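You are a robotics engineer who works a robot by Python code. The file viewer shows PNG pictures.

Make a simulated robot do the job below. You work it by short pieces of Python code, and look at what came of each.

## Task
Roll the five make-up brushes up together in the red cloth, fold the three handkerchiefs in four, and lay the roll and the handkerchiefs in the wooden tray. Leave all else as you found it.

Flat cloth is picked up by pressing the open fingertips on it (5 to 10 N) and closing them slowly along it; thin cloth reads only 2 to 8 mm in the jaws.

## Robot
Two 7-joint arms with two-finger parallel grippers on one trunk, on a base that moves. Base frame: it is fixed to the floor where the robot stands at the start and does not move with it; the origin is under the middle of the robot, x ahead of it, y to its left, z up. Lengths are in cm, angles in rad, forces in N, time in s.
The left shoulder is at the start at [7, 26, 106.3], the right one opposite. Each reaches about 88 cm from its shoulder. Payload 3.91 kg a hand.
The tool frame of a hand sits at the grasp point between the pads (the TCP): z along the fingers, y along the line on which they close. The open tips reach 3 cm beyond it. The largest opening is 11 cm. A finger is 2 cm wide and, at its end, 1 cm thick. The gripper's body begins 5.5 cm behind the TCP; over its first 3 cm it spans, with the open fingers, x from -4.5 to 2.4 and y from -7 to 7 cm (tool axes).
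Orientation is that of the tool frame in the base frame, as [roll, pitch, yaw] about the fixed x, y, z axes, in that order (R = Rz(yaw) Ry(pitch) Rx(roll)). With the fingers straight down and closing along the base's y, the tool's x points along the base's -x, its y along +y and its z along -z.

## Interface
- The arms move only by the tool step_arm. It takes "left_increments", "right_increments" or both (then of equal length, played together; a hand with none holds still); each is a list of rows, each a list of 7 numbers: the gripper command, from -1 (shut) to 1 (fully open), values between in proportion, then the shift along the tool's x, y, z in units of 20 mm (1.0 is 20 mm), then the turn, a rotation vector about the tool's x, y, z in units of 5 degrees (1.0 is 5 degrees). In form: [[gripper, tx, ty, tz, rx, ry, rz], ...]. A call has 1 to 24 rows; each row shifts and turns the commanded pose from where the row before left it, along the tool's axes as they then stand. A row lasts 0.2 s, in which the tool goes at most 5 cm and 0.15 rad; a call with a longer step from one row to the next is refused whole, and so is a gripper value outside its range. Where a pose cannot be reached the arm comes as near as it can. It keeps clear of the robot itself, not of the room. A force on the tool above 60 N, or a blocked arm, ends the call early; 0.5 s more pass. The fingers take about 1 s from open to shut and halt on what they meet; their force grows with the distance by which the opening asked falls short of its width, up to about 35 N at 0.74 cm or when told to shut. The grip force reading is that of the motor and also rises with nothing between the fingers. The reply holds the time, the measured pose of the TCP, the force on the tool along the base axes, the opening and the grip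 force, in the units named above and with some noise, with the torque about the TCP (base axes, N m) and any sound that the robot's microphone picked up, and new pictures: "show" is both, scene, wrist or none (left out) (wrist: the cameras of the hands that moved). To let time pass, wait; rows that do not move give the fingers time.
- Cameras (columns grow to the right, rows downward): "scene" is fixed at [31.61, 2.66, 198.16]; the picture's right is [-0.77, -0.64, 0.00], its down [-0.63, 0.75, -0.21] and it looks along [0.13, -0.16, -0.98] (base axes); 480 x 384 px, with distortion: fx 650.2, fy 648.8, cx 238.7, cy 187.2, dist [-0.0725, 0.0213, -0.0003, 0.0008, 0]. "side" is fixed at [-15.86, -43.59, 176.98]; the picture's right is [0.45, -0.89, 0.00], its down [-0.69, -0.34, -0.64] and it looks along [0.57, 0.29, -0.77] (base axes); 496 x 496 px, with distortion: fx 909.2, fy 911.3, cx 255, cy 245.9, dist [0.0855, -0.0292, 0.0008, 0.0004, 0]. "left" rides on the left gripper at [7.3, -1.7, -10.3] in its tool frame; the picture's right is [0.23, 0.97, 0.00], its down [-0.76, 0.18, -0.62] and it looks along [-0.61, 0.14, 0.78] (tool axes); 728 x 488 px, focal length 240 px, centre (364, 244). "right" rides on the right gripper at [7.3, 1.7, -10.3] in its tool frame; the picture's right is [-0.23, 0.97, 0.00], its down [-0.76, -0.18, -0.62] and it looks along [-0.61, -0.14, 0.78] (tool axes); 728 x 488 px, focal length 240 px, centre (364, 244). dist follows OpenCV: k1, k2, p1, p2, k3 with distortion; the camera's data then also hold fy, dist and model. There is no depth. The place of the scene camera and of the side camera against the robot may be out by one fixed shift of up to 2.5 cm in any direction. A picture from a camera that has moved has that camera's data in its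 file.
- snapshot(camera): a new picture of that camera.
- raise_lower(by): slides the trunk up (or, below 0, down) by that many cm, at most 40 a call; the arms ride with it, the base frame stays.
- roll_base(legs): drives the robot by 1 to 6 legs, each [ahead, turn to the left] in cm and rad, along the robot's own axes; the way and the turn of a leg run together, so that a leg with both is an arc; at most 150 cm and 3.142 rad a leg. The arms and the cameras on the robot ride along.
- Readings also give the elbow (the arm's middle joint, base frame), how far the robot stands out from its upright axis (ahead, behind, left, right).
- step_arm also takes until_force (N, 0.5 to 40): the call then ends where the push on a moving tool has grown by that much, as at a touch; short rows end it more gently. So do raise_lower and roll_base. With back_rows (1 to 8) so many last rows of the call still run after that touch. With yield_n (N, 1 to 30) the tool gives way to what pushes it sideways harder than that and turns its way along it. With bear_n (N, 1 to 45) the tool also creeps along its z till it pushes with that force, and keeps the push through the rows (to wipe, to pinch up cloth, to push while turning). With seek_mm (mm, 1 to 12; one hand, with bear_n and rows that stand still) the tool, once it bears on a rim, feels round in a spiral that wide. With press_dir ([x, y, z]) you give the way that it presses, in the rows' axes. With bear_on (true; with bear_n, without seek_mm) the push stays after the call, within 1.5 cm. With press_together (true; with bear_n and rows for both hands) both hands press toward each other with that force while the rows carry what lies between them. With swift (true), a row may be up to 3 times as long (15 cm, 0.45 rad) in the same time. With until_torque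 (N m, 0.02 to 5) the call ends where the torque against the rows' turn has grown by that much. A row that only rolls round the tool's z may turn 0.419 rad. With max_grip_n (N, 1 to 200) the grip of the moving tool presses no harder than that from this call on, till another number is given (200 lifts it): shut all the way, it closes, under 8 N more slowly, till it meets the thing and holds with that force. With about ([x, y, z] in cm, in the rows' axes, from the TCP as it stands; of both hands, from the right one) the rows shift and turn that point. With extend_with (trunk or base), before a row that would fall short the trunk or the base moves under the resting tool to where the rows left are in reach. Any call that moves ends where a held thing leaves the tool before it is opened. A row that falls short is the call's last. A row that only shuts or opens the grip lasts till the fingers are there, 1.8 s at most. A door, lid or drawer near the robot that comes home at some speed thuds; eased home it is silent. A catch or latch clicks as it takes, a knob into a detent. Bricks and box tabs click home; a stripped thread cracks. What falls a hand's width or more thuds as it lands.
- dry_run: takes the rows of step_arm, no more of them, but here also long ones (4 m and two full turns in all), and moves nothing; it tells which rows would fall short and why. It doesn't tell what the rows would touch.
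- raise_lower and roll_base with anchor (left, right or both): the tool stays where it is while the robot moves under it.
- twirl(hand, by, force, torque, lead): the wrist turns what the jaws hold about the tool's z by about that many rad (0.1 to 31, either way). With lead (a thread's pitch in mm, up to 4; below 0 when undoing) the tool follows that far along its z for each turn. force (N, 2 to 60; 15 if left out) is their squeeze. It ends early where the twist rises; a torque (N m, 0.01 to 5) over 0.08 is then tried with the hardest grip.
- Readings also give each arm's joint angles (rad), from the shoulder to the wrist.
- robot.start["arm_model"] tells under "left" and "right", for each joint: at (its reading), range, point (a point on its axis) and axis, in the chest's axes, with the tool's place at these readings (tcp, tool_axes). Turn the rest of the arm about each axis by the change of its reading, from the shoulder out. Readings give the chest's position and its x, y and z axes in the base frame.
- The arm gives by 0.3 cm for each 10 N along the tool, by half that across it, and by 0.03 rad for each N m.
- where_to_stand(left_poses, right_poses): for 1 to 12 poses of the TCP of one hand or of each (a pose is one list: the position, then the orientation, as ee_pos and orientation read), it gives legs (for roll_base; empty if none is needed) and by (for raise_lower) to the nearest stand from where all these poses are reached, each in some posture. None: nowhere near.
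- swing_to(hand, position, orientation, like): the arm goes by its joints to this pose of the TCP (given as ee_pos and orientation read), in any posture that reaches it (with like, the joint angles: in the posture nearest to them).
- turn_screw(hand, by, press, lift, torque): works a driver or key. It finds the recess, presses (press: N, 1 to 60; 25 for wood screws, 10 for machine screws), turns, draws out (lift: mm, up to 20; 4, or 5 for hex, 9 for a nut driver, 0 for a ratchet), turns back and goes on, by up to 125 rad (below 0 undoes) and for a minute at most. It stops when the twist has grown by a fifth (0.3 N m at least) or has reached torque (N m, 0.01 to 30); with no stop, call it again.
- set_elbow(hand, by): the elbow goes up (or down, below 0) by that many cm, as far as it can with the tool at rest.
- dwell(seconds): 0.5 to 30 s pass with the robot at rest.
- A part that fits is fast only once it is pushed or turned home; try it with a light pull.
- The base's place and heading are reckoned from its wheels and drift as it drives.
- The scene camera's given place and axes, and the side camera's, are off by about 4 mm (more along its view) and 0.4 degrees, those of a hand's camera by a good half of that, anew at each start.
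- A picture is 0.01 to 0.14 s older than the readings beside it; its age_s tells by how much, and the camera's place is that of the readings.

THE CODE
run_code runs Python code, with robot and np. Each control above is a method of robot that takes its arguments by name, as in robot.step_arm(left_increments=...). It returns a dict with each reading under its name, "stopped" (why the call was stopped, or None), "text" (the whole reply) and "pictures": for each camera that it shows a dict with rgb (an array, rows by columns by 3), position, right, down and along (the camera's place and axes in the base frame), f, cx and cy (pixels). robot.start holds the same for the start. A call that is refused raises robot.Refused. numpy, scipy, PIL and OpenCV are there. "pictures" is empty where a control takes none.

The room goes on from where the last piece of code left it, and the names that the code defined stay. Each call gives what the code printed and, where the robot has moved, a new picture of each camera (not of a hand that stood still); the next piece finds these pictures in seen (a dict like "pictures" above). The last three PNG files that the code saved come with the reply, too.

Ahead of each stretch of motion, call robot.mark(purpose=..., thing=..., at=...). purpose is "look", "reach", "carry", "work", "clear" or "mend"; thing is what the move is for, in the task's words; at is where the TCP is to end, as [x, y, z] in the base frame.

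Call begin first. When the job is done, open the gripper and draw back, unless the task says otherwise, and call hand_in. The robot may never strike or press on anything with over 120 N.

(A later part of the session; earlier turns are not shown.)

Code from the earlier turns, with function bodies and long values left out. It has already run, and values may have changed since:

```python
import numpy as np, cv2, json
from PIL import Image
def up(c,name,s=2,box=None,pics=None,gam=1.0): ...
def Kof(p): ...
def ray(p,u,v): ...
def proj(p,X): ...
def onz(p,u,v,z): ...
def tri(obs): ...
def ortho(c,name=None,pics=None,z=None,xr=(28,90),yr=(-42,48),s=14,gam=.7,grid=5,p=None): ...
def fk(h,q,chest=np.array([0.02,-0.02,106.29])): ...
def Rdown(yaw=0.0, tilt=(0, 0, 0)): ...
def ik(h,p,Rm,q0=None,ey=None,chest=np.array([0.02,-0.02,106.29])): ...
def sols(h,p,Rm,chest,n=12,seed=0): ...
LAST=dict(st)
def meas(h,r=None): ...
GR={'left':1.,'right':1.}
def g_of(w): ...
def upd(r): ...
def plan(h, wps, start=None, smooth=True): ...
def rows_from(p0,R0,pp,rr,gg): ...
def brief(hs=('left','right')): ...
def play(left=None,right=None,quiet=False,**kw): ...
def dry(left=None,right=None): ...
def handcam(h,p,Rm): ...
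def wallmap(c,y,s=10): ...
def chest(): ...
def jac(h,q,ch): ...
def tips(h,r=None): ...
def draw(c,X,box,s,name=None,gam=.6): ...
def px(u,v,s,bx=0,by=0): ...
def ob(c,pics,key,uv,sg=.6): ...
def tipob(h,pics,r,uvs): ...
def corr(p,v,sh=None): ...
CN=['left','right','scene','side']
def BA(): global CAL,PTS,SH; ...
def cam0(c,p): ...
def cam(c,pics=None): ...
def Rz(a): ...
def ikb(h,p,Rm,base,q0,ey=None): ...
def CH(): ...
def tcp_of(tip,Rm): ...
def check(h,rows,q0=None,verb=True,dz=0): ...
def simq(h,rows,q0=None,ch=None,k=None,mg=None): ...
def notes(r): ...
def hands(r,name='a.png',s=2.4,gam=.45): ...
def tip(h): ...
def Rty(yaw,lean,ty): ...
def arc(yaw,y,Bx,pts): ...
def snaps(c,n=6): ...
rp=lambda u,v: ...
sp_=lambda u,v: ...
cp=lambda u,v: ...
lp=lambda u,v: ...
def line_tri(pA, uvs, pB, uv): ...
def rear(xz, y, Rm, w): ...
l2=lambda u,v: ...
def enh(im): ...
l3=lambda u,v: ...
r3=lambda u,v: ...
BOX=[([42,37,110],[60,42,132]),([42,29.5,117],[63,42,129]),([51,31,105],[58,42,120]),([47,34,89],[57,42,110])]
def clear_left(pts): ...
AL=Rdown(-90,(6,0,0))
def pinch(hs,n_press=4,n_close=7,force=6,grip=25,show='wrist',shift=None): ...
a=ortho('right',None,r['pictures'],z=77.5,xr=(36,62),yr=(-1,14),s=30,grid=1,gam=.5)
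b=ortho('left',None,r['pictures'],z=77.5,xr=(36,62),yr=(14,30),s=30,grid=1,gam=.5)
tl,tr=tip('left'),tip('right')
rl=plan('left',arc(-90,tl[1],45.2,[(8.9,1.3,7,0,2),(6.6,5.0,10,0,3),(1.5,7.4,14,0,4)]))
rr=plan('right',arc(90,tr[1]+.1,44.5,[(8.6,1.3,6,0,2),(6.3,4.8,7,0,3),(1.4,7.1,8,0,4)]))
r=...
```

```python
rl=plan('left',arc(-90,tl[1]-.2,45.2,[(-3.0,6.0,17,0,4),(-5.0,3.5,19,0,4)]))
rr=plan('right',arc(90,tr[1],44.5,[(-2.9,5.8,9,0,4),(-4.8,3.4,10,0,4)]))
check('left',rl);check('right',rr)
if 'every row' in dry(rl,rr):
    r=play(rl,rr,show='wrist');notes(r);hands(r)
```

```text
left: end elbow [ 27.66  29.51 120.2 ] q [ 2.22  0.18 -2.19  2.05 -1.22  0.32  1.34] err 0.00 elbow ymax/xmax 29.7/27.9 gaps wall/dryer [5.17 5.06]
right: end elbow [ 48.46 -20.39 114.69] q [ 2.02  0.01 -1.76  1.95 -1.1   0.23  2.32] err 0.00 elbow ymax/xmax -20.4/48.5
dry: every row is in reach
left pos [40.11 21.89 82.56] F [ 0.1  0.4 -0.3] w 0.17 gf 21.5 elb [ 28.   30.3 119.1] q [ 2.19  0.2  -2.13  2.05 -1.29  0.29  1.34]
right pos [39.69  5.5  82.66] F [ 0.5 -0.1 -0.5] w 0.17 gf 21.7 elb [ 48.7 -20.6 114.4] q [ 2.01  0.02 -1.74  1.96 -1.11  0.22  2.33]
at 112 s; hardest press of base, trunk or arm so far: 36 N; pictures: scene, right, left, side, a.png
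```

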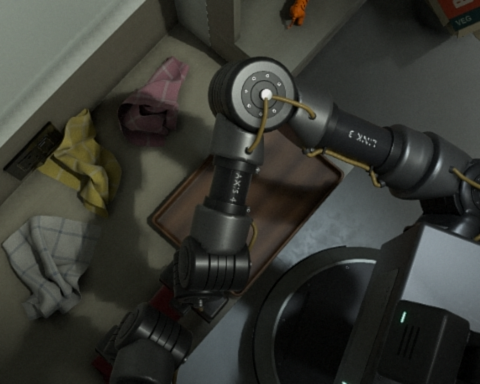

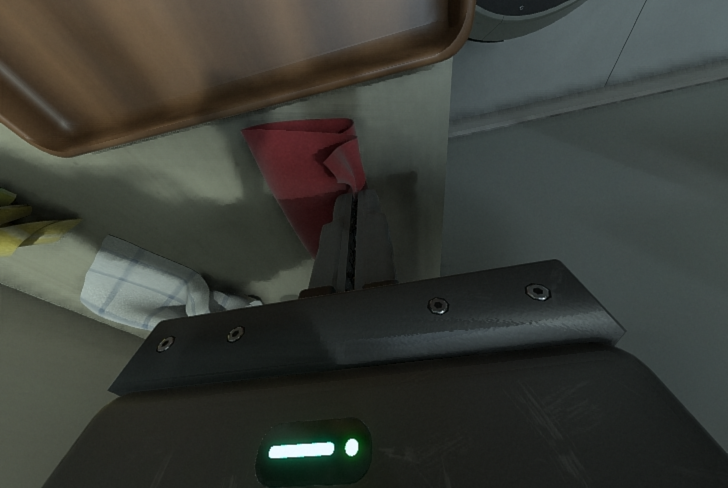

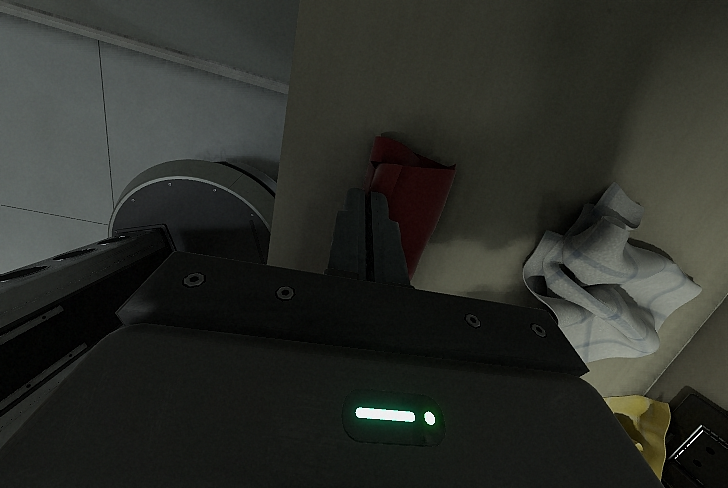

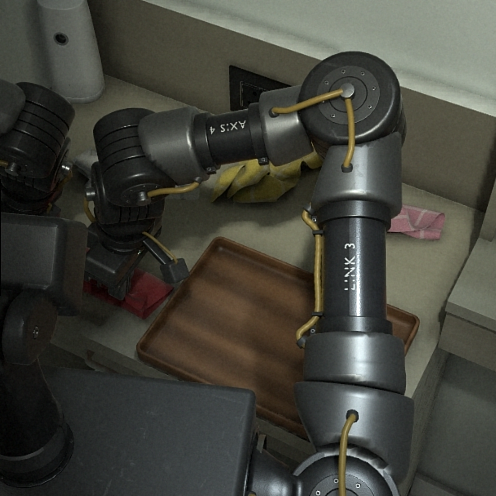

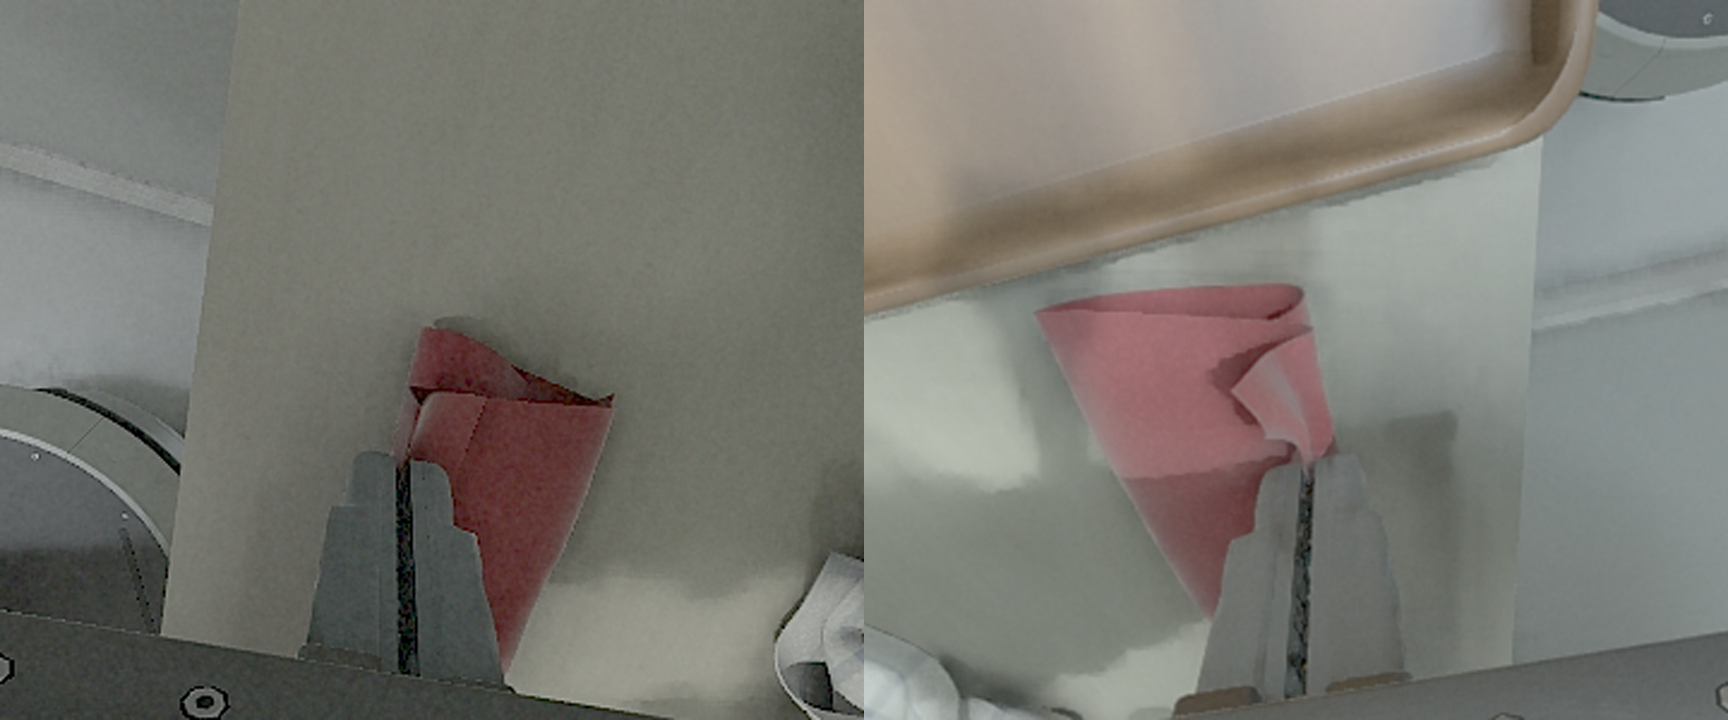

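```python
tl,tr=tip('left'),tip('right')
A1=Rty(-90,17,0);B1=Rty(90,10,0)
rl=plan('left',[(tcp_of(tl+[-.9,0,-.3],A1),A1,0,4),(tcp_of(tl+[-1.3,-.1,-.2],A1),A1,0.9,3),(tcp_of(tl+[-.6,-1.0,1.6],A1),A1,4,4)])
rr=plan('right',[(tcp_of(tr+[-1.2,0,-.6],B1),B1,0,4),(tcp_of(tr+[-1.6,0,-.5],B1),B1,0.9,3),(tcp_of(tr+[-.6,.4,1.6],B1),B1,4,4)])
check('left',rl);check('right',rr)
if 'every row' in dry(rl,rr):
    r=play(rl,rr,show='wrist');notes(r)
    PH={c:snaps(c,4) for c in CN};hands({'pictures':PH})
    a=enh(draw(cam('side',PH),None,(70,230,190,340),7,gam=.5));b=enh(draw(cam('scene',PH),None,(100,260,220,370),7,gam=.45))
    Image.fromarray(np.hstack([a,b])).save('c.png')
```

```text
left: end elbow [ 26.52  29.85 121.41] q [ 2.26  0.21 -2.16  2.08 -1.21  0.36  1.36] err 0.00 elbow ymax/xmax 31.0/27.8 gaps wall/dryer [3.91 6.52]
right: end elbow [ 48.03 -20.38 115.49] q [ 2.04  0.01 -1.72  1.94 -1.12  0.27  2.33] err 0.00 elbow ymax/xmax -19.8/48.7
dry: every row is in reach
left pos [39.56 21.06 84.2 ] F [ 0.2 -0.1  0. ] w 3.99 gf 0.1 elb [ 26.8  30.8 120.4] q [ 2.23  0.23 -2.1   2.07 -1.26  0.35  1.34]
right pos [39.12  6.06 84.25] F [ 0.7 -0.1 -0.4] w 4.03 gf 0.0 elb [ 47.8 -20.2 115.7] q [ 2.05  0.   -1.73  1.93 -1.11  0.28  2.33]
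at 114 s; hardest press of base, trunk or arm so far: 36 N; pictures: scene, right, left, side, a.png, c.png
```

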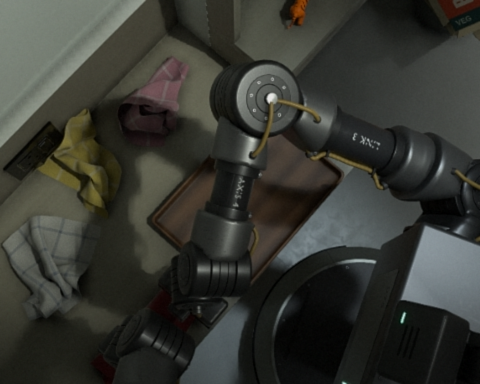

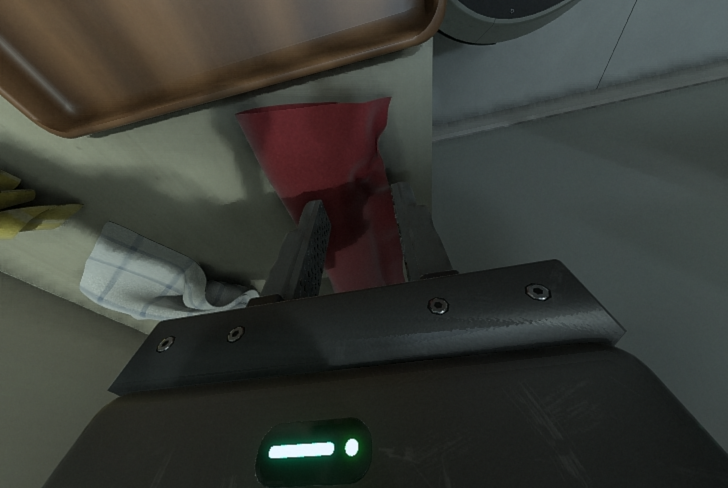

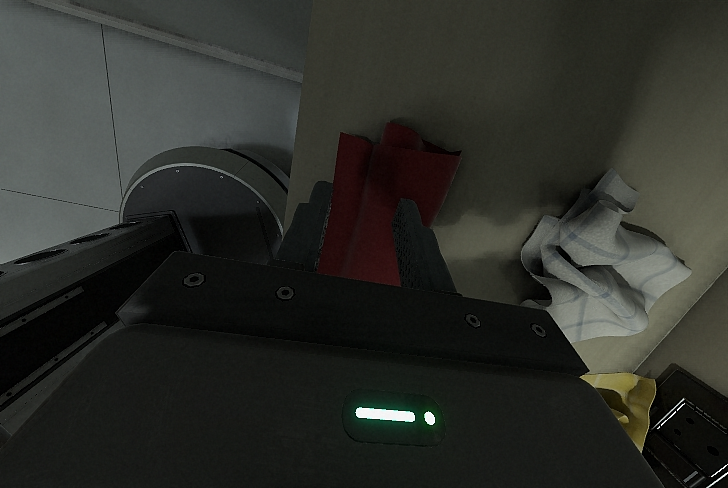

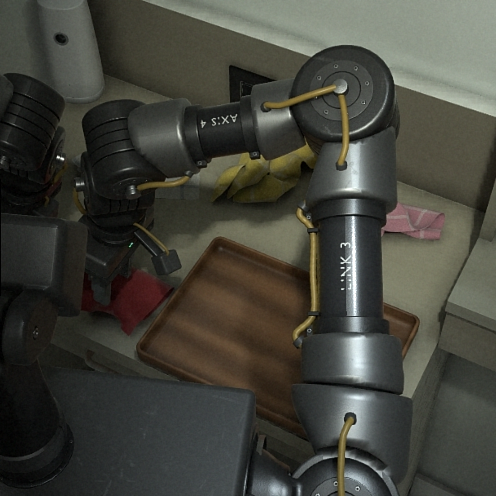

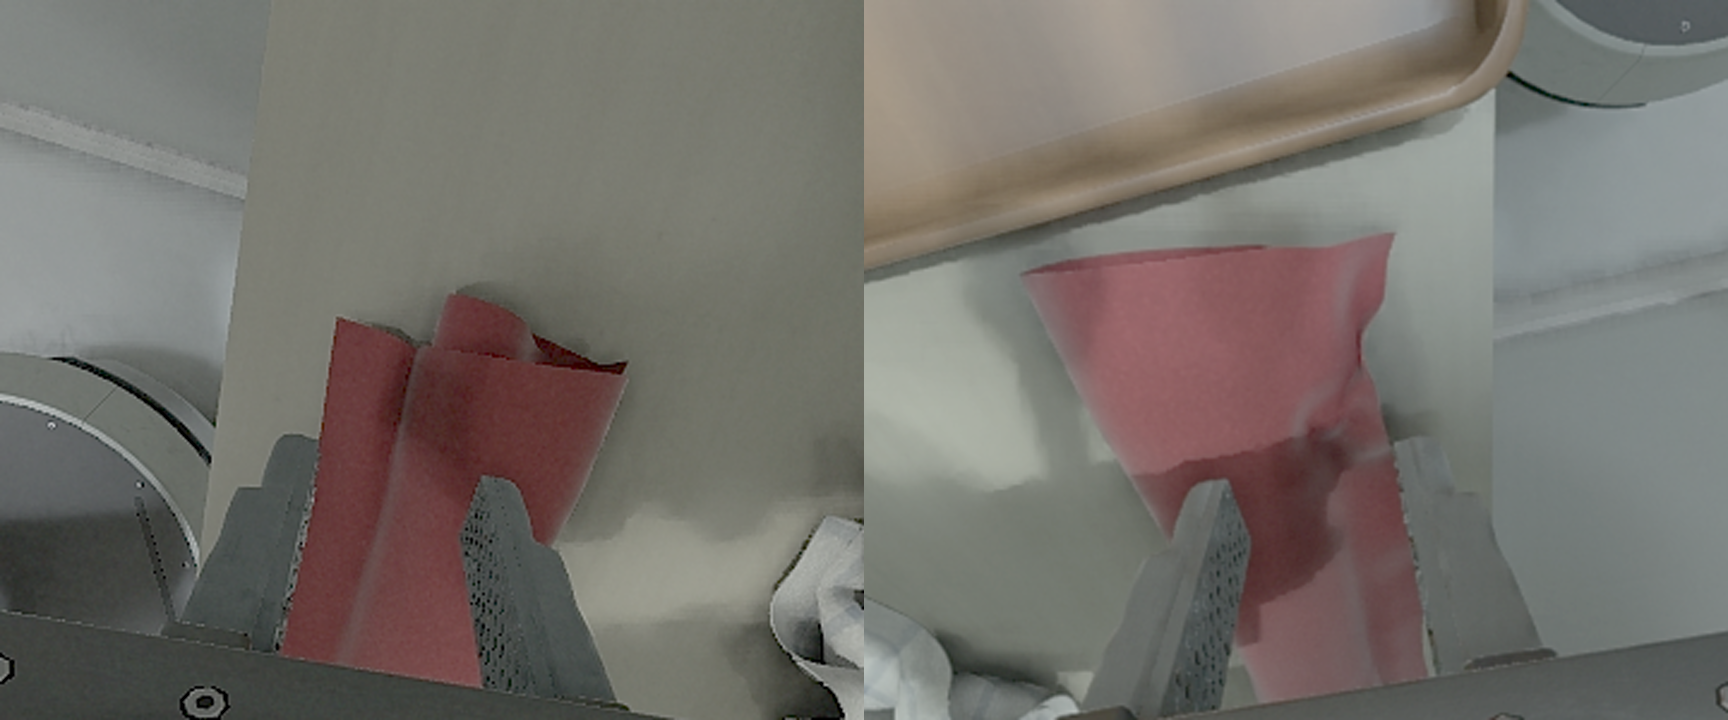

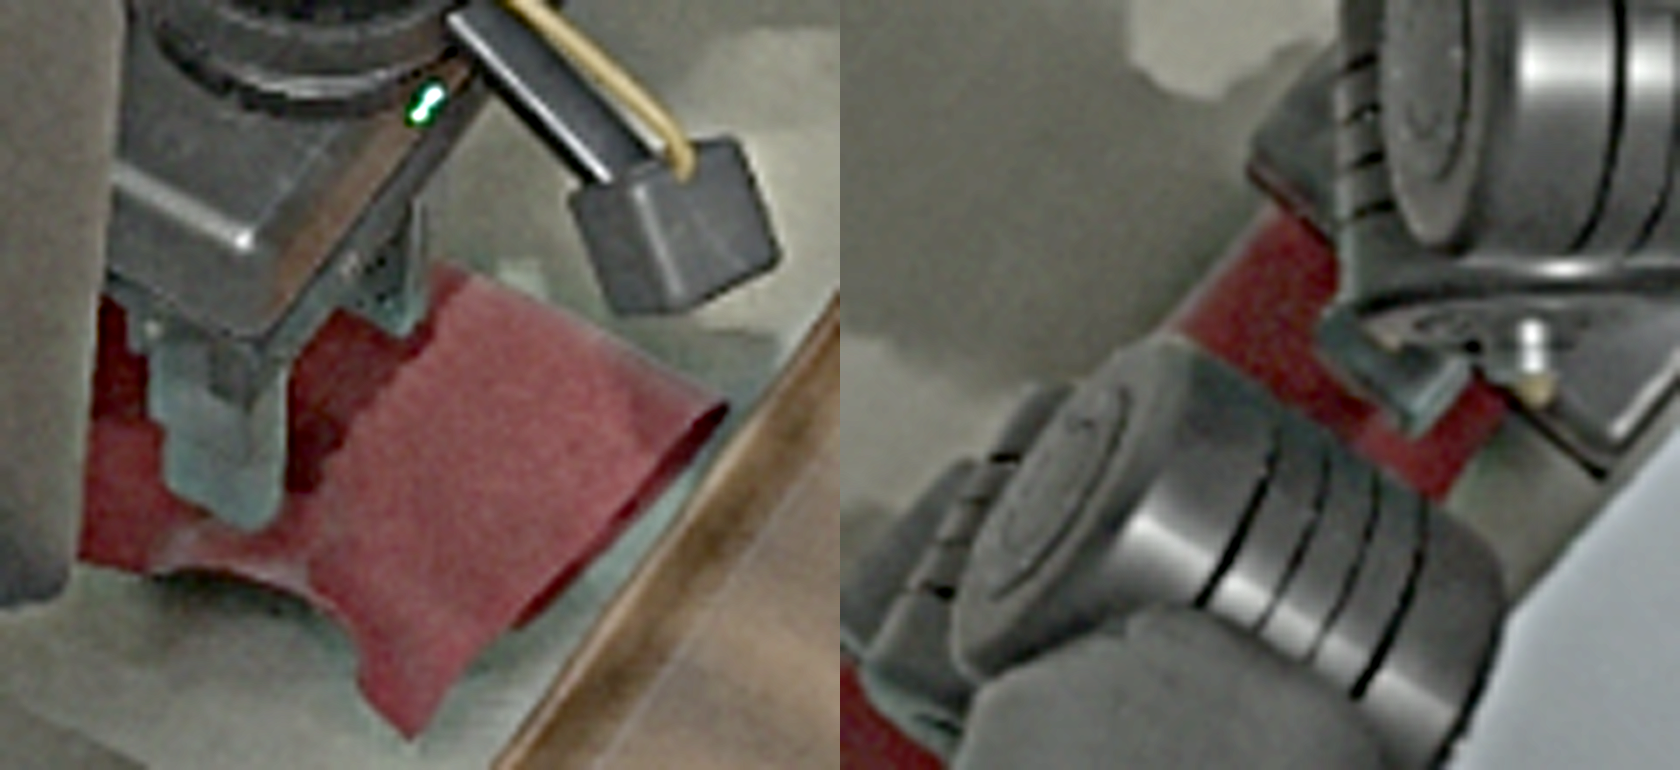

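```python
def skel(pts,tcp):
    return np.vstack([np.linspace(pts[2],pts[3],6),np.linspace(pts[3],pts[4],7),np.linspace(pts[4],pts[5],3),np.linspace(pts[5],pts[6]+(pts[6]-pts[5])*1.2,5)])
def both(rl,rr):
    n=max(len(rl or []),len(rr or []));o={}
    for h,rows in(('left',rl),('right',rr)):
        rows=list(rows or [[GR[h],0,0,0,0,0,0]]);x=check(h,rows,verb=len(rows)>1);o[h]=x+[x[-1]]*(n-len(x))
    d=[np.linalg.norm(skel(a[1],0)[:,None]-skel(b[1],0)[None],axis=2).min() for a,b in zip(o['left'],o['right'])]
    print('arm-arm min',np.round(min(d),1),'end',np.round(d[-1],1))
    return 'every row' in dry(rl,rr)
AL=Rdown(-90,(3,-8,0));AR=Rdown(90,(4,0,0))
rl=plan('left',[([46,21,88],Rty(-90,12,0),4,4),([61,19,90],AL,4,7)])
rr=plan('right',[([40.5,7,85],AR,6,4),([42.4,13.6,84.3],AR,7.6,7)])
if both(rl,rr):
    robot.mark(purpose='reach',thing='the roll',at=[42.4,14,79.7])
    r=play(rl,rr,show='wrist');notes(r)
    PI={c:snaps(c,4) for c in CN}
    ortho('right','a.png',PI,z=77.6,xr=(33,52),yr=(-1,30),s=40,grid=1,gam=.5)
    draw(cam('left',PI),None,(200,0,600,300),3.5,'b.png',gam=.5)
```

```text
left: end elbow [ 32.48  22.39 116.64] q [ 2.12 -0.04 -2.24  1.03 -1.17  0.68  0.74] err 0.00 elbow ymax/xmax 30.8/32.5 gaps wall/dryer [4.09 4.22]
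right: end elbow [ 43.37 -12.42 115.13] q [ 2.06 -0.23 -1.85  1.45 -1.16  0.49  2.08] err 0.00 elbow ymax/xmax -12.4/47.4
arm-arm min 10.6 end 10.7
dry: every row is in reach
left pos [60.96 18.98 89.99] F [0.4 0.1 0.3] w 3.99 gf 0.1 elb [ 32.5  22.4 116.7] q [ 2.12 -0.04 -2.24  1.04 -1.17  0.68  0.75]
right pos [42.35 13.58 84.22] F [ 0.3 -0.4 -0.3] w 7.62 gf 0.0 elb [ 43.5 -12.4 114.9] q [ 2.06 -0.23 -1.84  1.45 -1.17  0.48  2.07]
at 117 s; hardest press of base, trunk or arm so far: 36 N; pictures: scene, right, left, side, a.png, b.png
```

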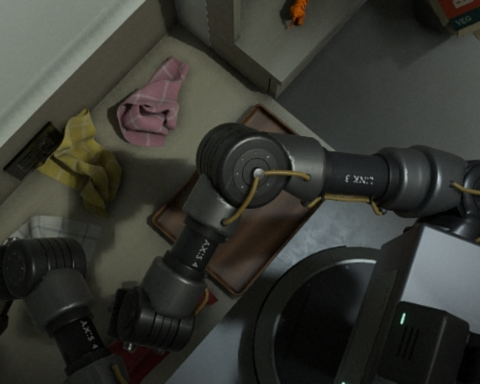

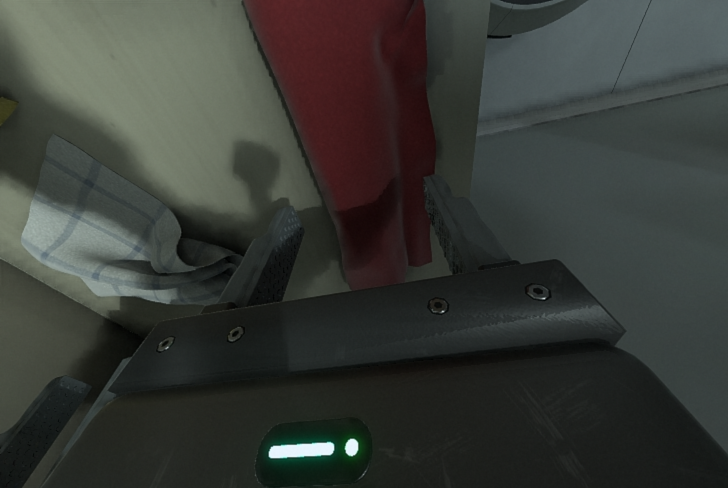

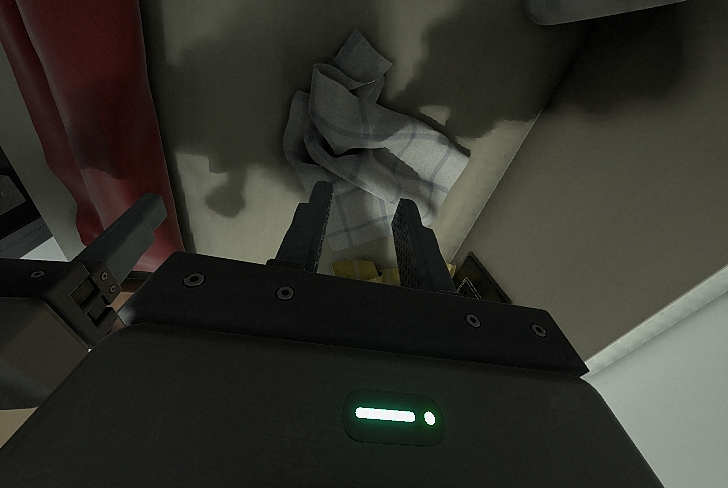

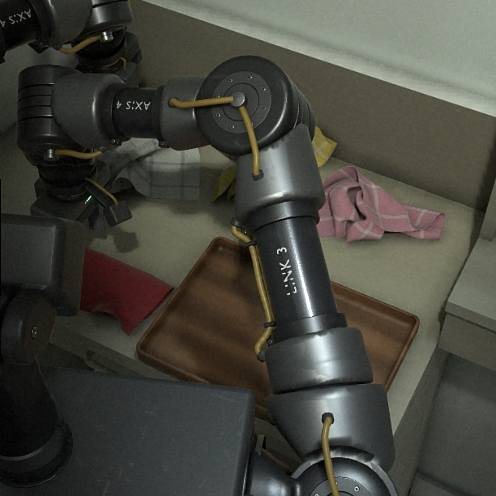

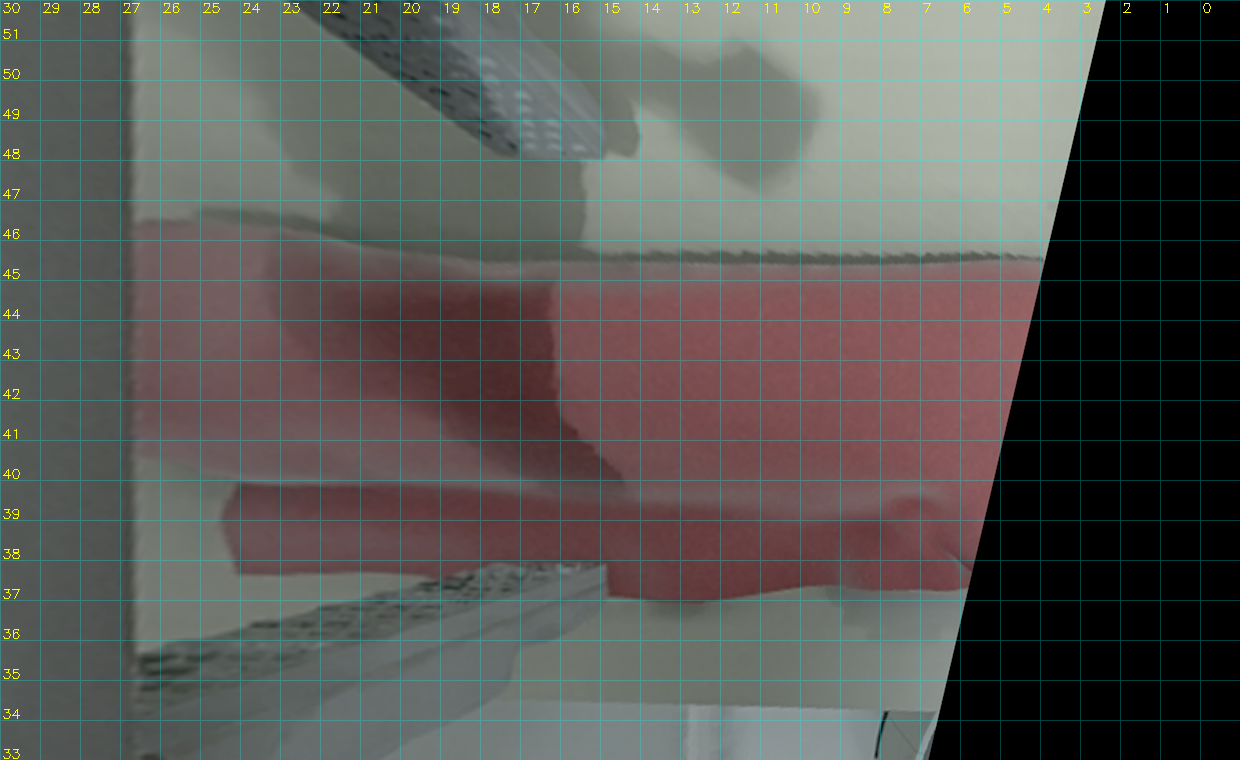

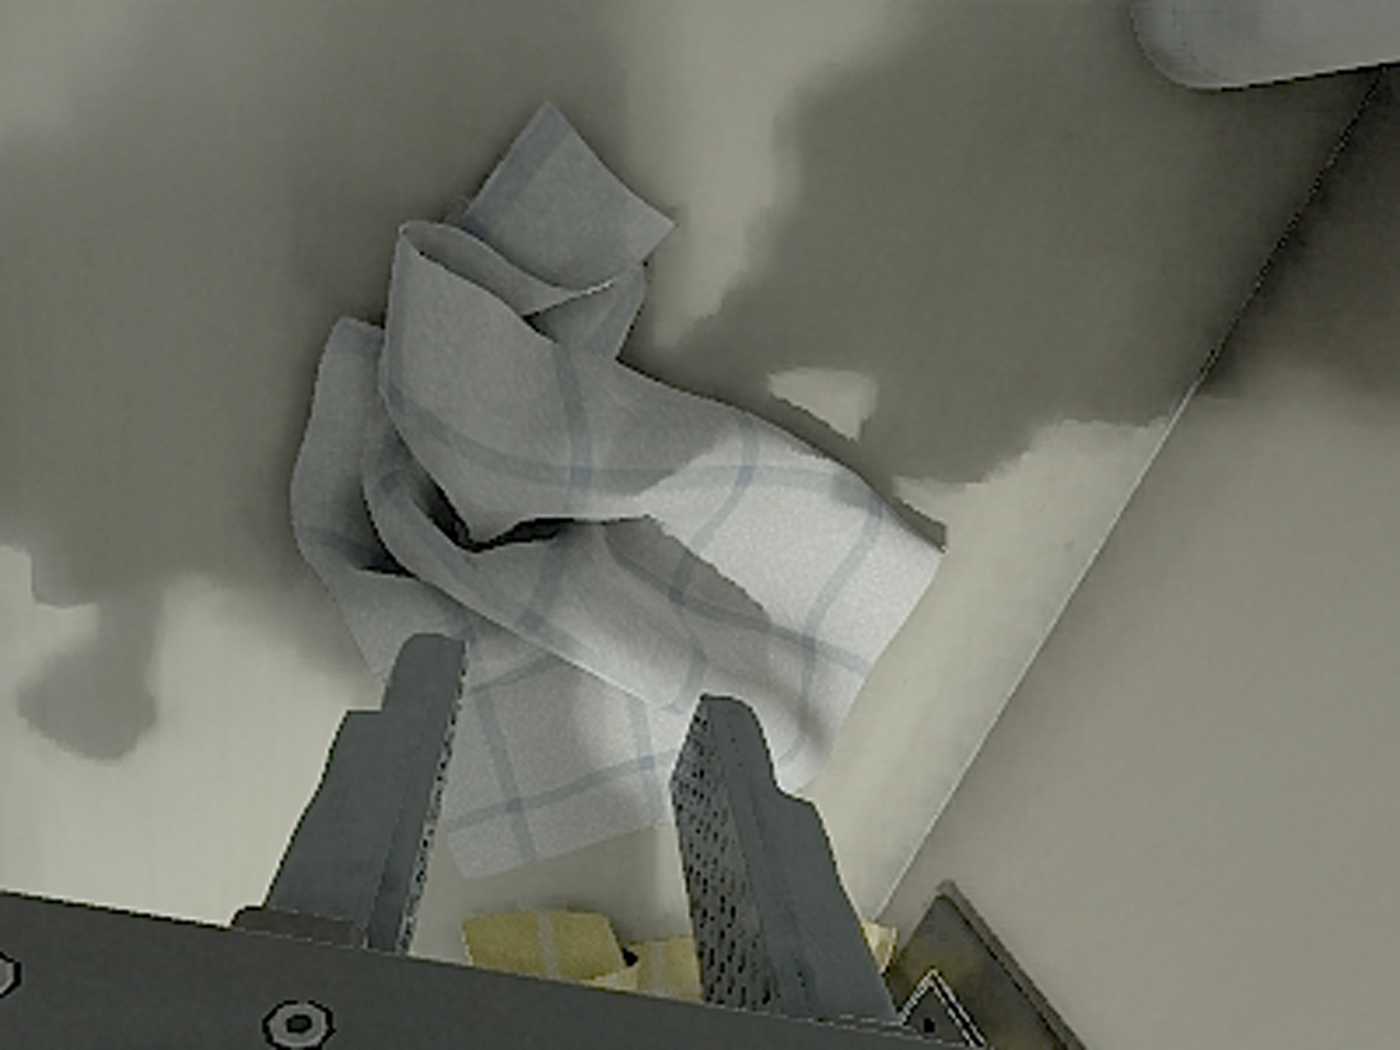

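```python
AR=Rdown(90.5,(2,0,0))
r=play(right=plan('right',[(tcp_of([42.4,14.2,76.6],AR),AR,7.6,6)]),until_force=4);notes(r)
r=play(right=plan('right',[(None,None,5.6,3),(None,None,4.0,4),(None,None,4.0,2)]),max_grip_n=12,show='wrist');notes(r)
PJ={c:snaps(c,3) for c in('left','right')}
a=draw(cam('left',PJ),None,(0,0,240,300),3,gam=.45);b=draw(cam('right',PJ),None,(220,0,520,300),3,gam=.5)
Image.fromarray(np.hstack([a,b])).save('a.png')
```

```text
right pos [42.43 14.11 79.63] F [ 0.3 -0.4 -0.5] w 7.62 gf 0.0 elb [ 43.5 -10.6 112.2] q [ 1.99 -0.29 -1.91  1.41 -1.14  0.45  2.06]
STOPPED: stopped in row 8 (right hand): the held thing left the tool; the commanded pose is now the measured one
right pos [42.43 14.1  79.67] F [-0.1 -0.4 -0.2] w 3.96 gf 0.7 elb [ 43.4 -10.5 112.2] q [ 1.99 -0.29 -1.91  1.41 -1.14  0.45  2.06]
['stopped in row 8 (right hand): the held thing left the tool; the commanded pose is now the measured one']
at 130 s; hardest press of base, trunk or arm so far: 36 N; pictures: scene, right, side, a.png
```

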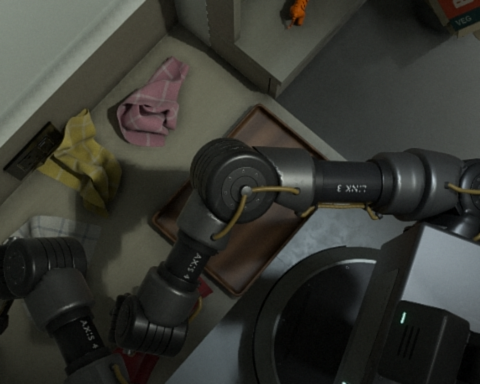

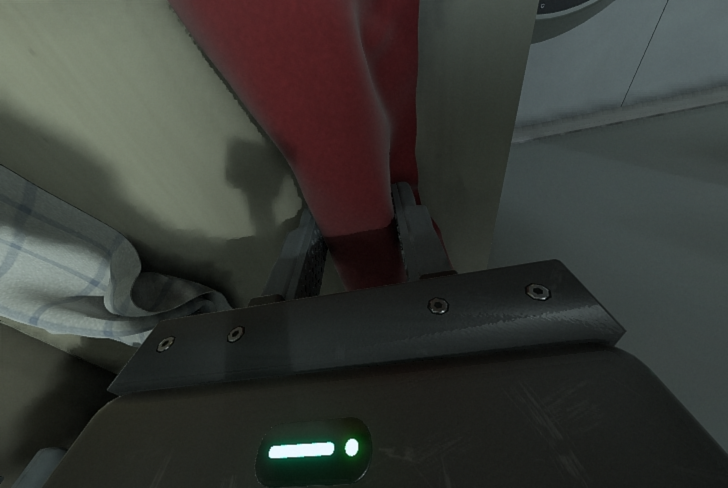

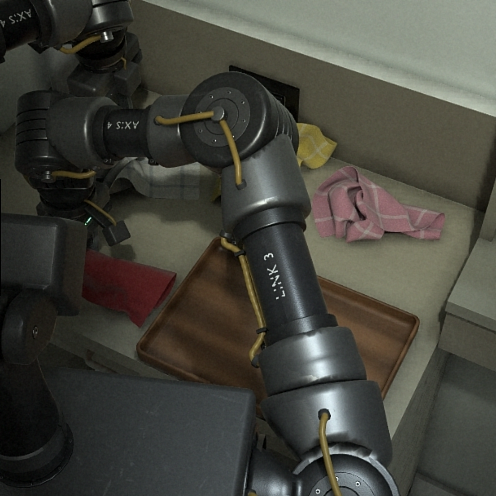

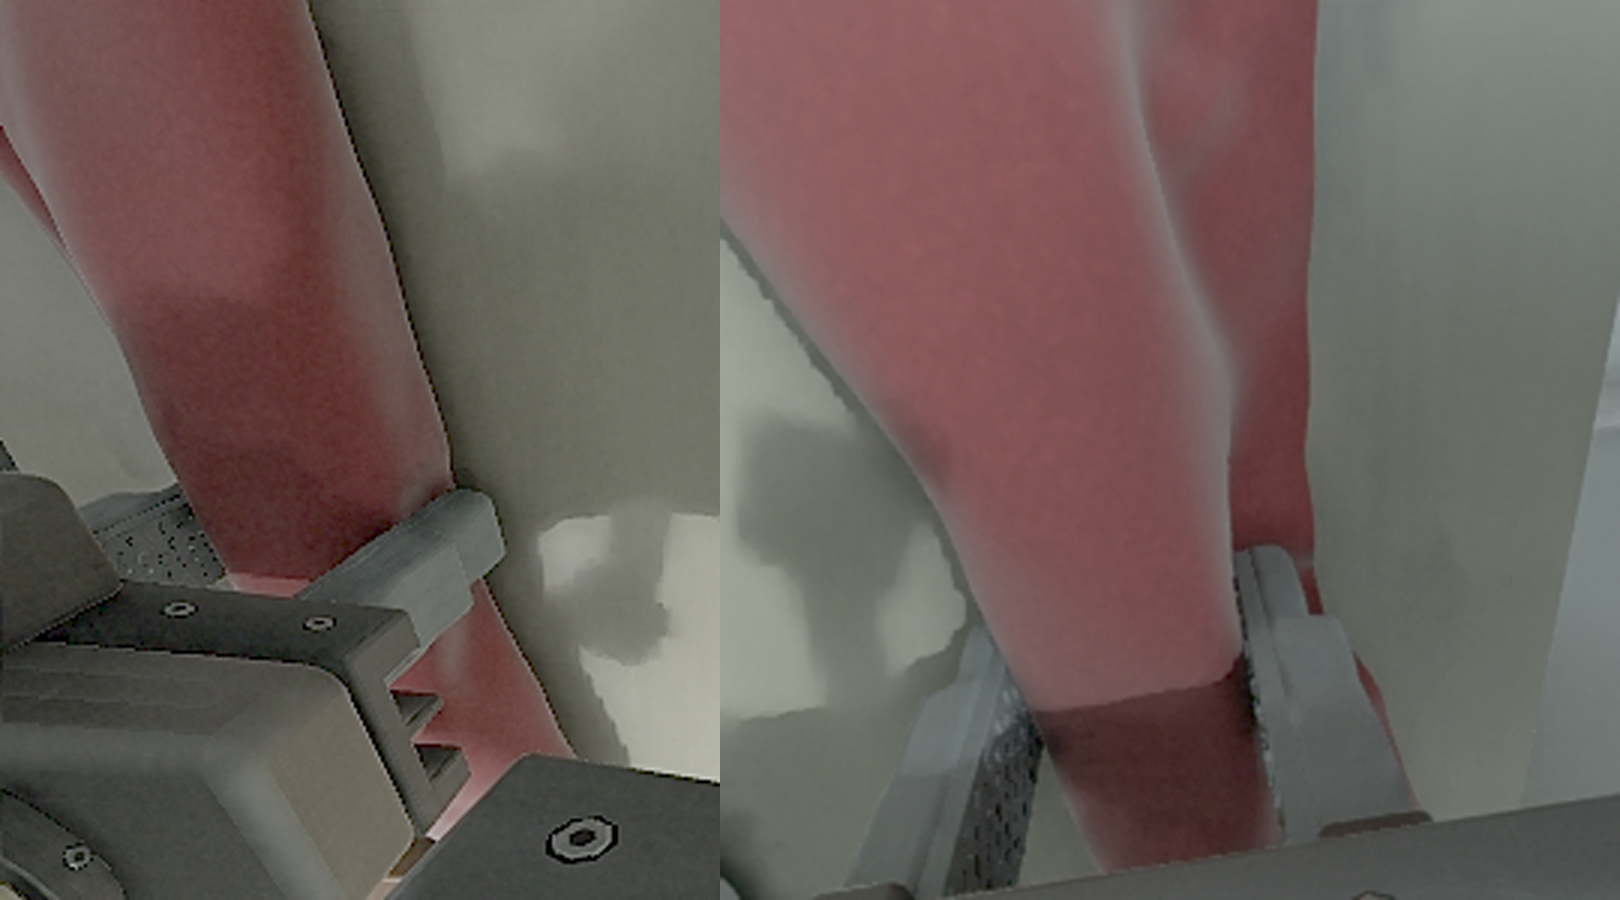

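```python
r=play(right=plan('right',[(None,None,2.7,4),(None,None,2.7,2)]),max_grip_n=8,show='wrist');notes(r)
PJ={c:snaps(c,3) for c in('left','right')}
a=draw(cam('left',PJ),None,(0,0,240,300),3,gam=.45);b=draw(cam('right',PJ),None,(220,0,520,300),3,gam=.5)
Image.fromarray(np.hstack([a,b])).save('a.png')
```

```text
right pos [42.43 14.11 79.75] F [-0.2 -0.5  1.7] w 3.37 gf 6.6 elb [ 43.4 -10.5 112.2] q [ 1.99 -0.29 -1.91  1.41 -1.14  0.45  2.06]
at 132 s; hardest press of base, trunk or arm so far: 36 N; pictures: scene, right, side, a.png
```

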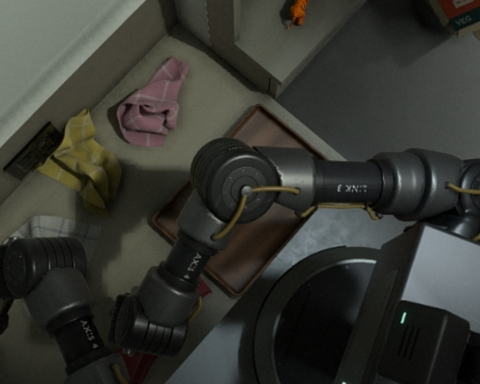

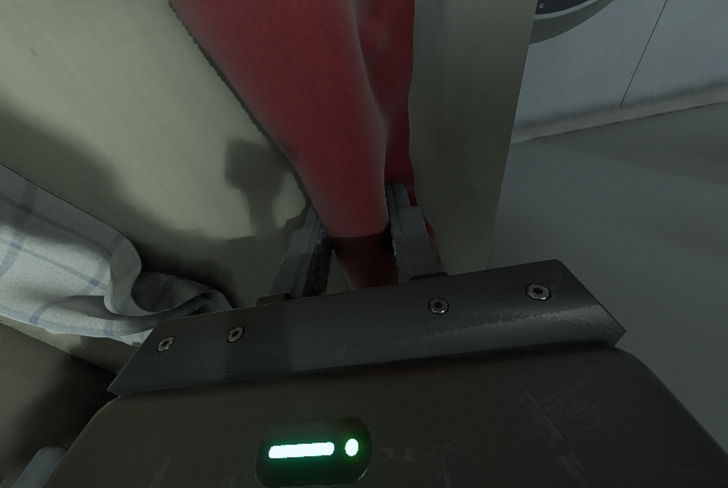

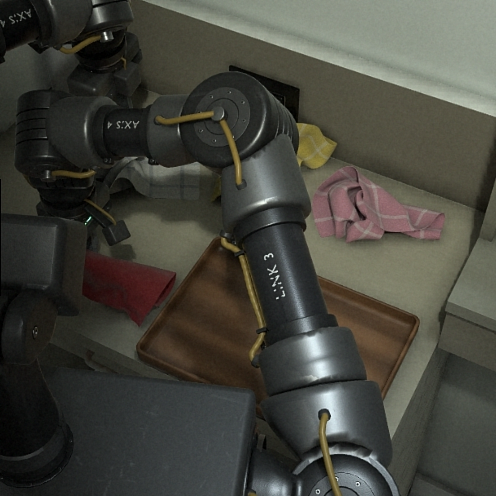

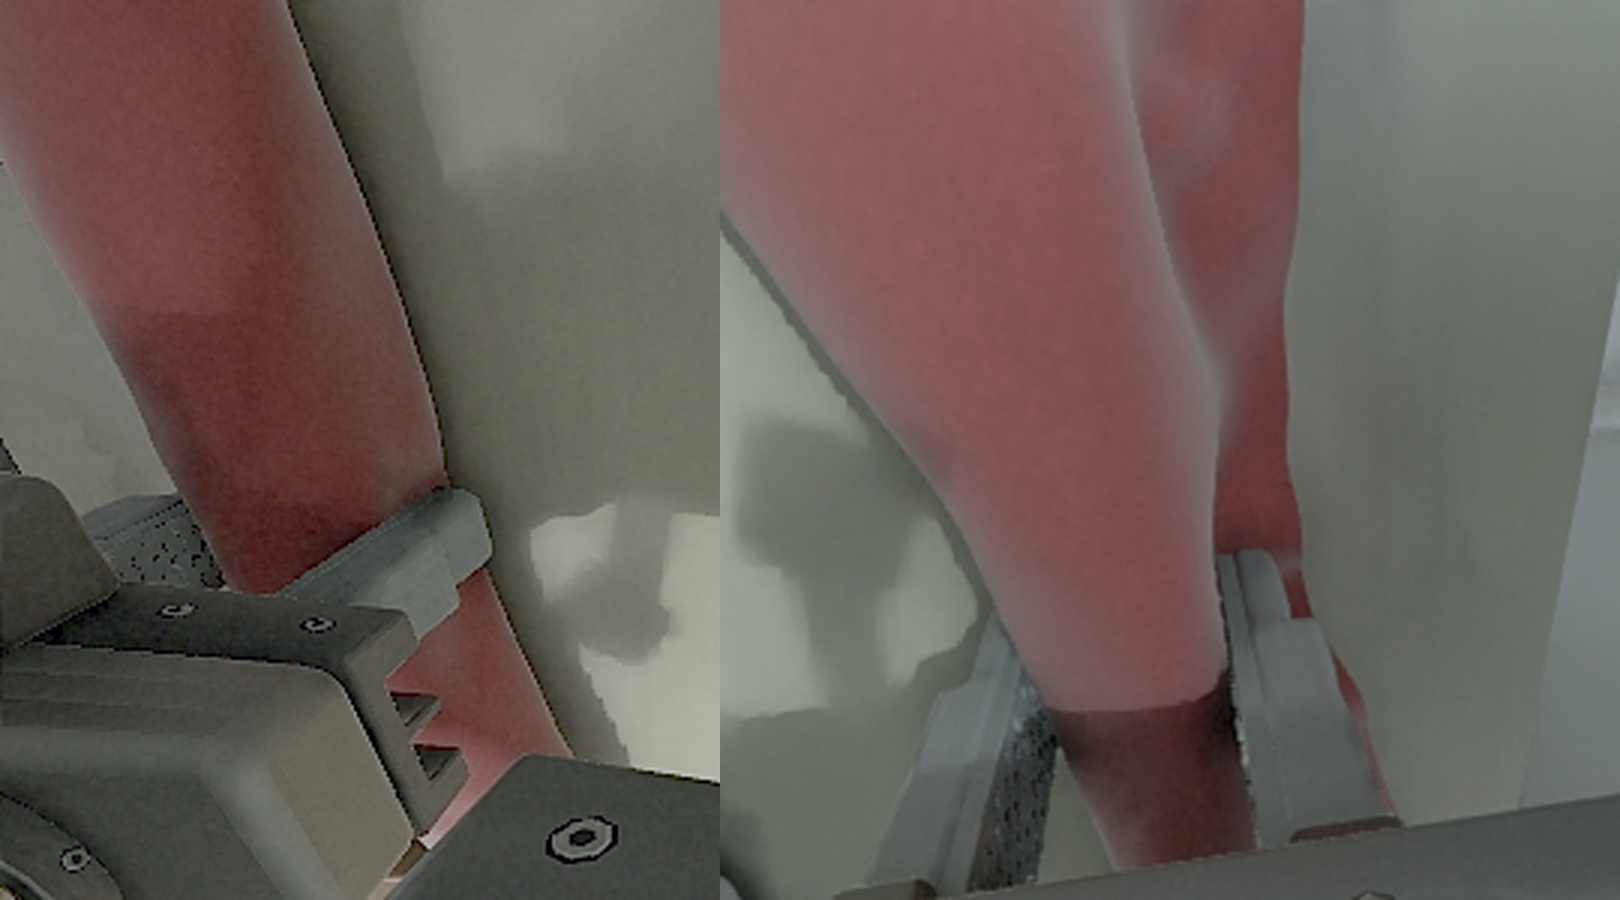

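```python
robot.mark(purpose='carry',thing='the roll',at=[38.8,-15.5,80.4])
AR=Rdown(90,(2,0,0))
rr=plan('right',[([42.43,14.0,81.5],AR,None,4),([42.6,10,85.3],AR,None,6)])
r=play(right=rr,show='wrist');notes(r)
PJ={c:snaps(c,3) for c in CN}
a=draw(cam('left',PJ),None,(0,0,240,300),3,gam=.45);b=draw(cam('right',PJ),None,(220,0,520,300),3,gam=.5)
Image.fromarray(np.hstack([a,b])).save('a.png')
draw(cam('side',PJ),None,(60,180,240,340),6,'b.png',gam=.5)
```

```text
STOPPED: stopped in row 10 (right hand): the held thing left the tool; the commanded pose is now the measured one
right pos [42.59 10.16 85.08] F [ 0.4 -0.7 -0.2] w 2.71 gf 0.1 elb [ 44.7 -14.8 116. ] q [ 2.08 -0.16 -1.82  1.57 -1.2   0.48  2.09]
['stopped in row 10 (right hand): the held thing left the tool; the commanded pose is now the measured one']
at 134 s; hardest press of base, trunk or arm so far: 36 N; pictures: scene, right, side, a.png, b.png
```

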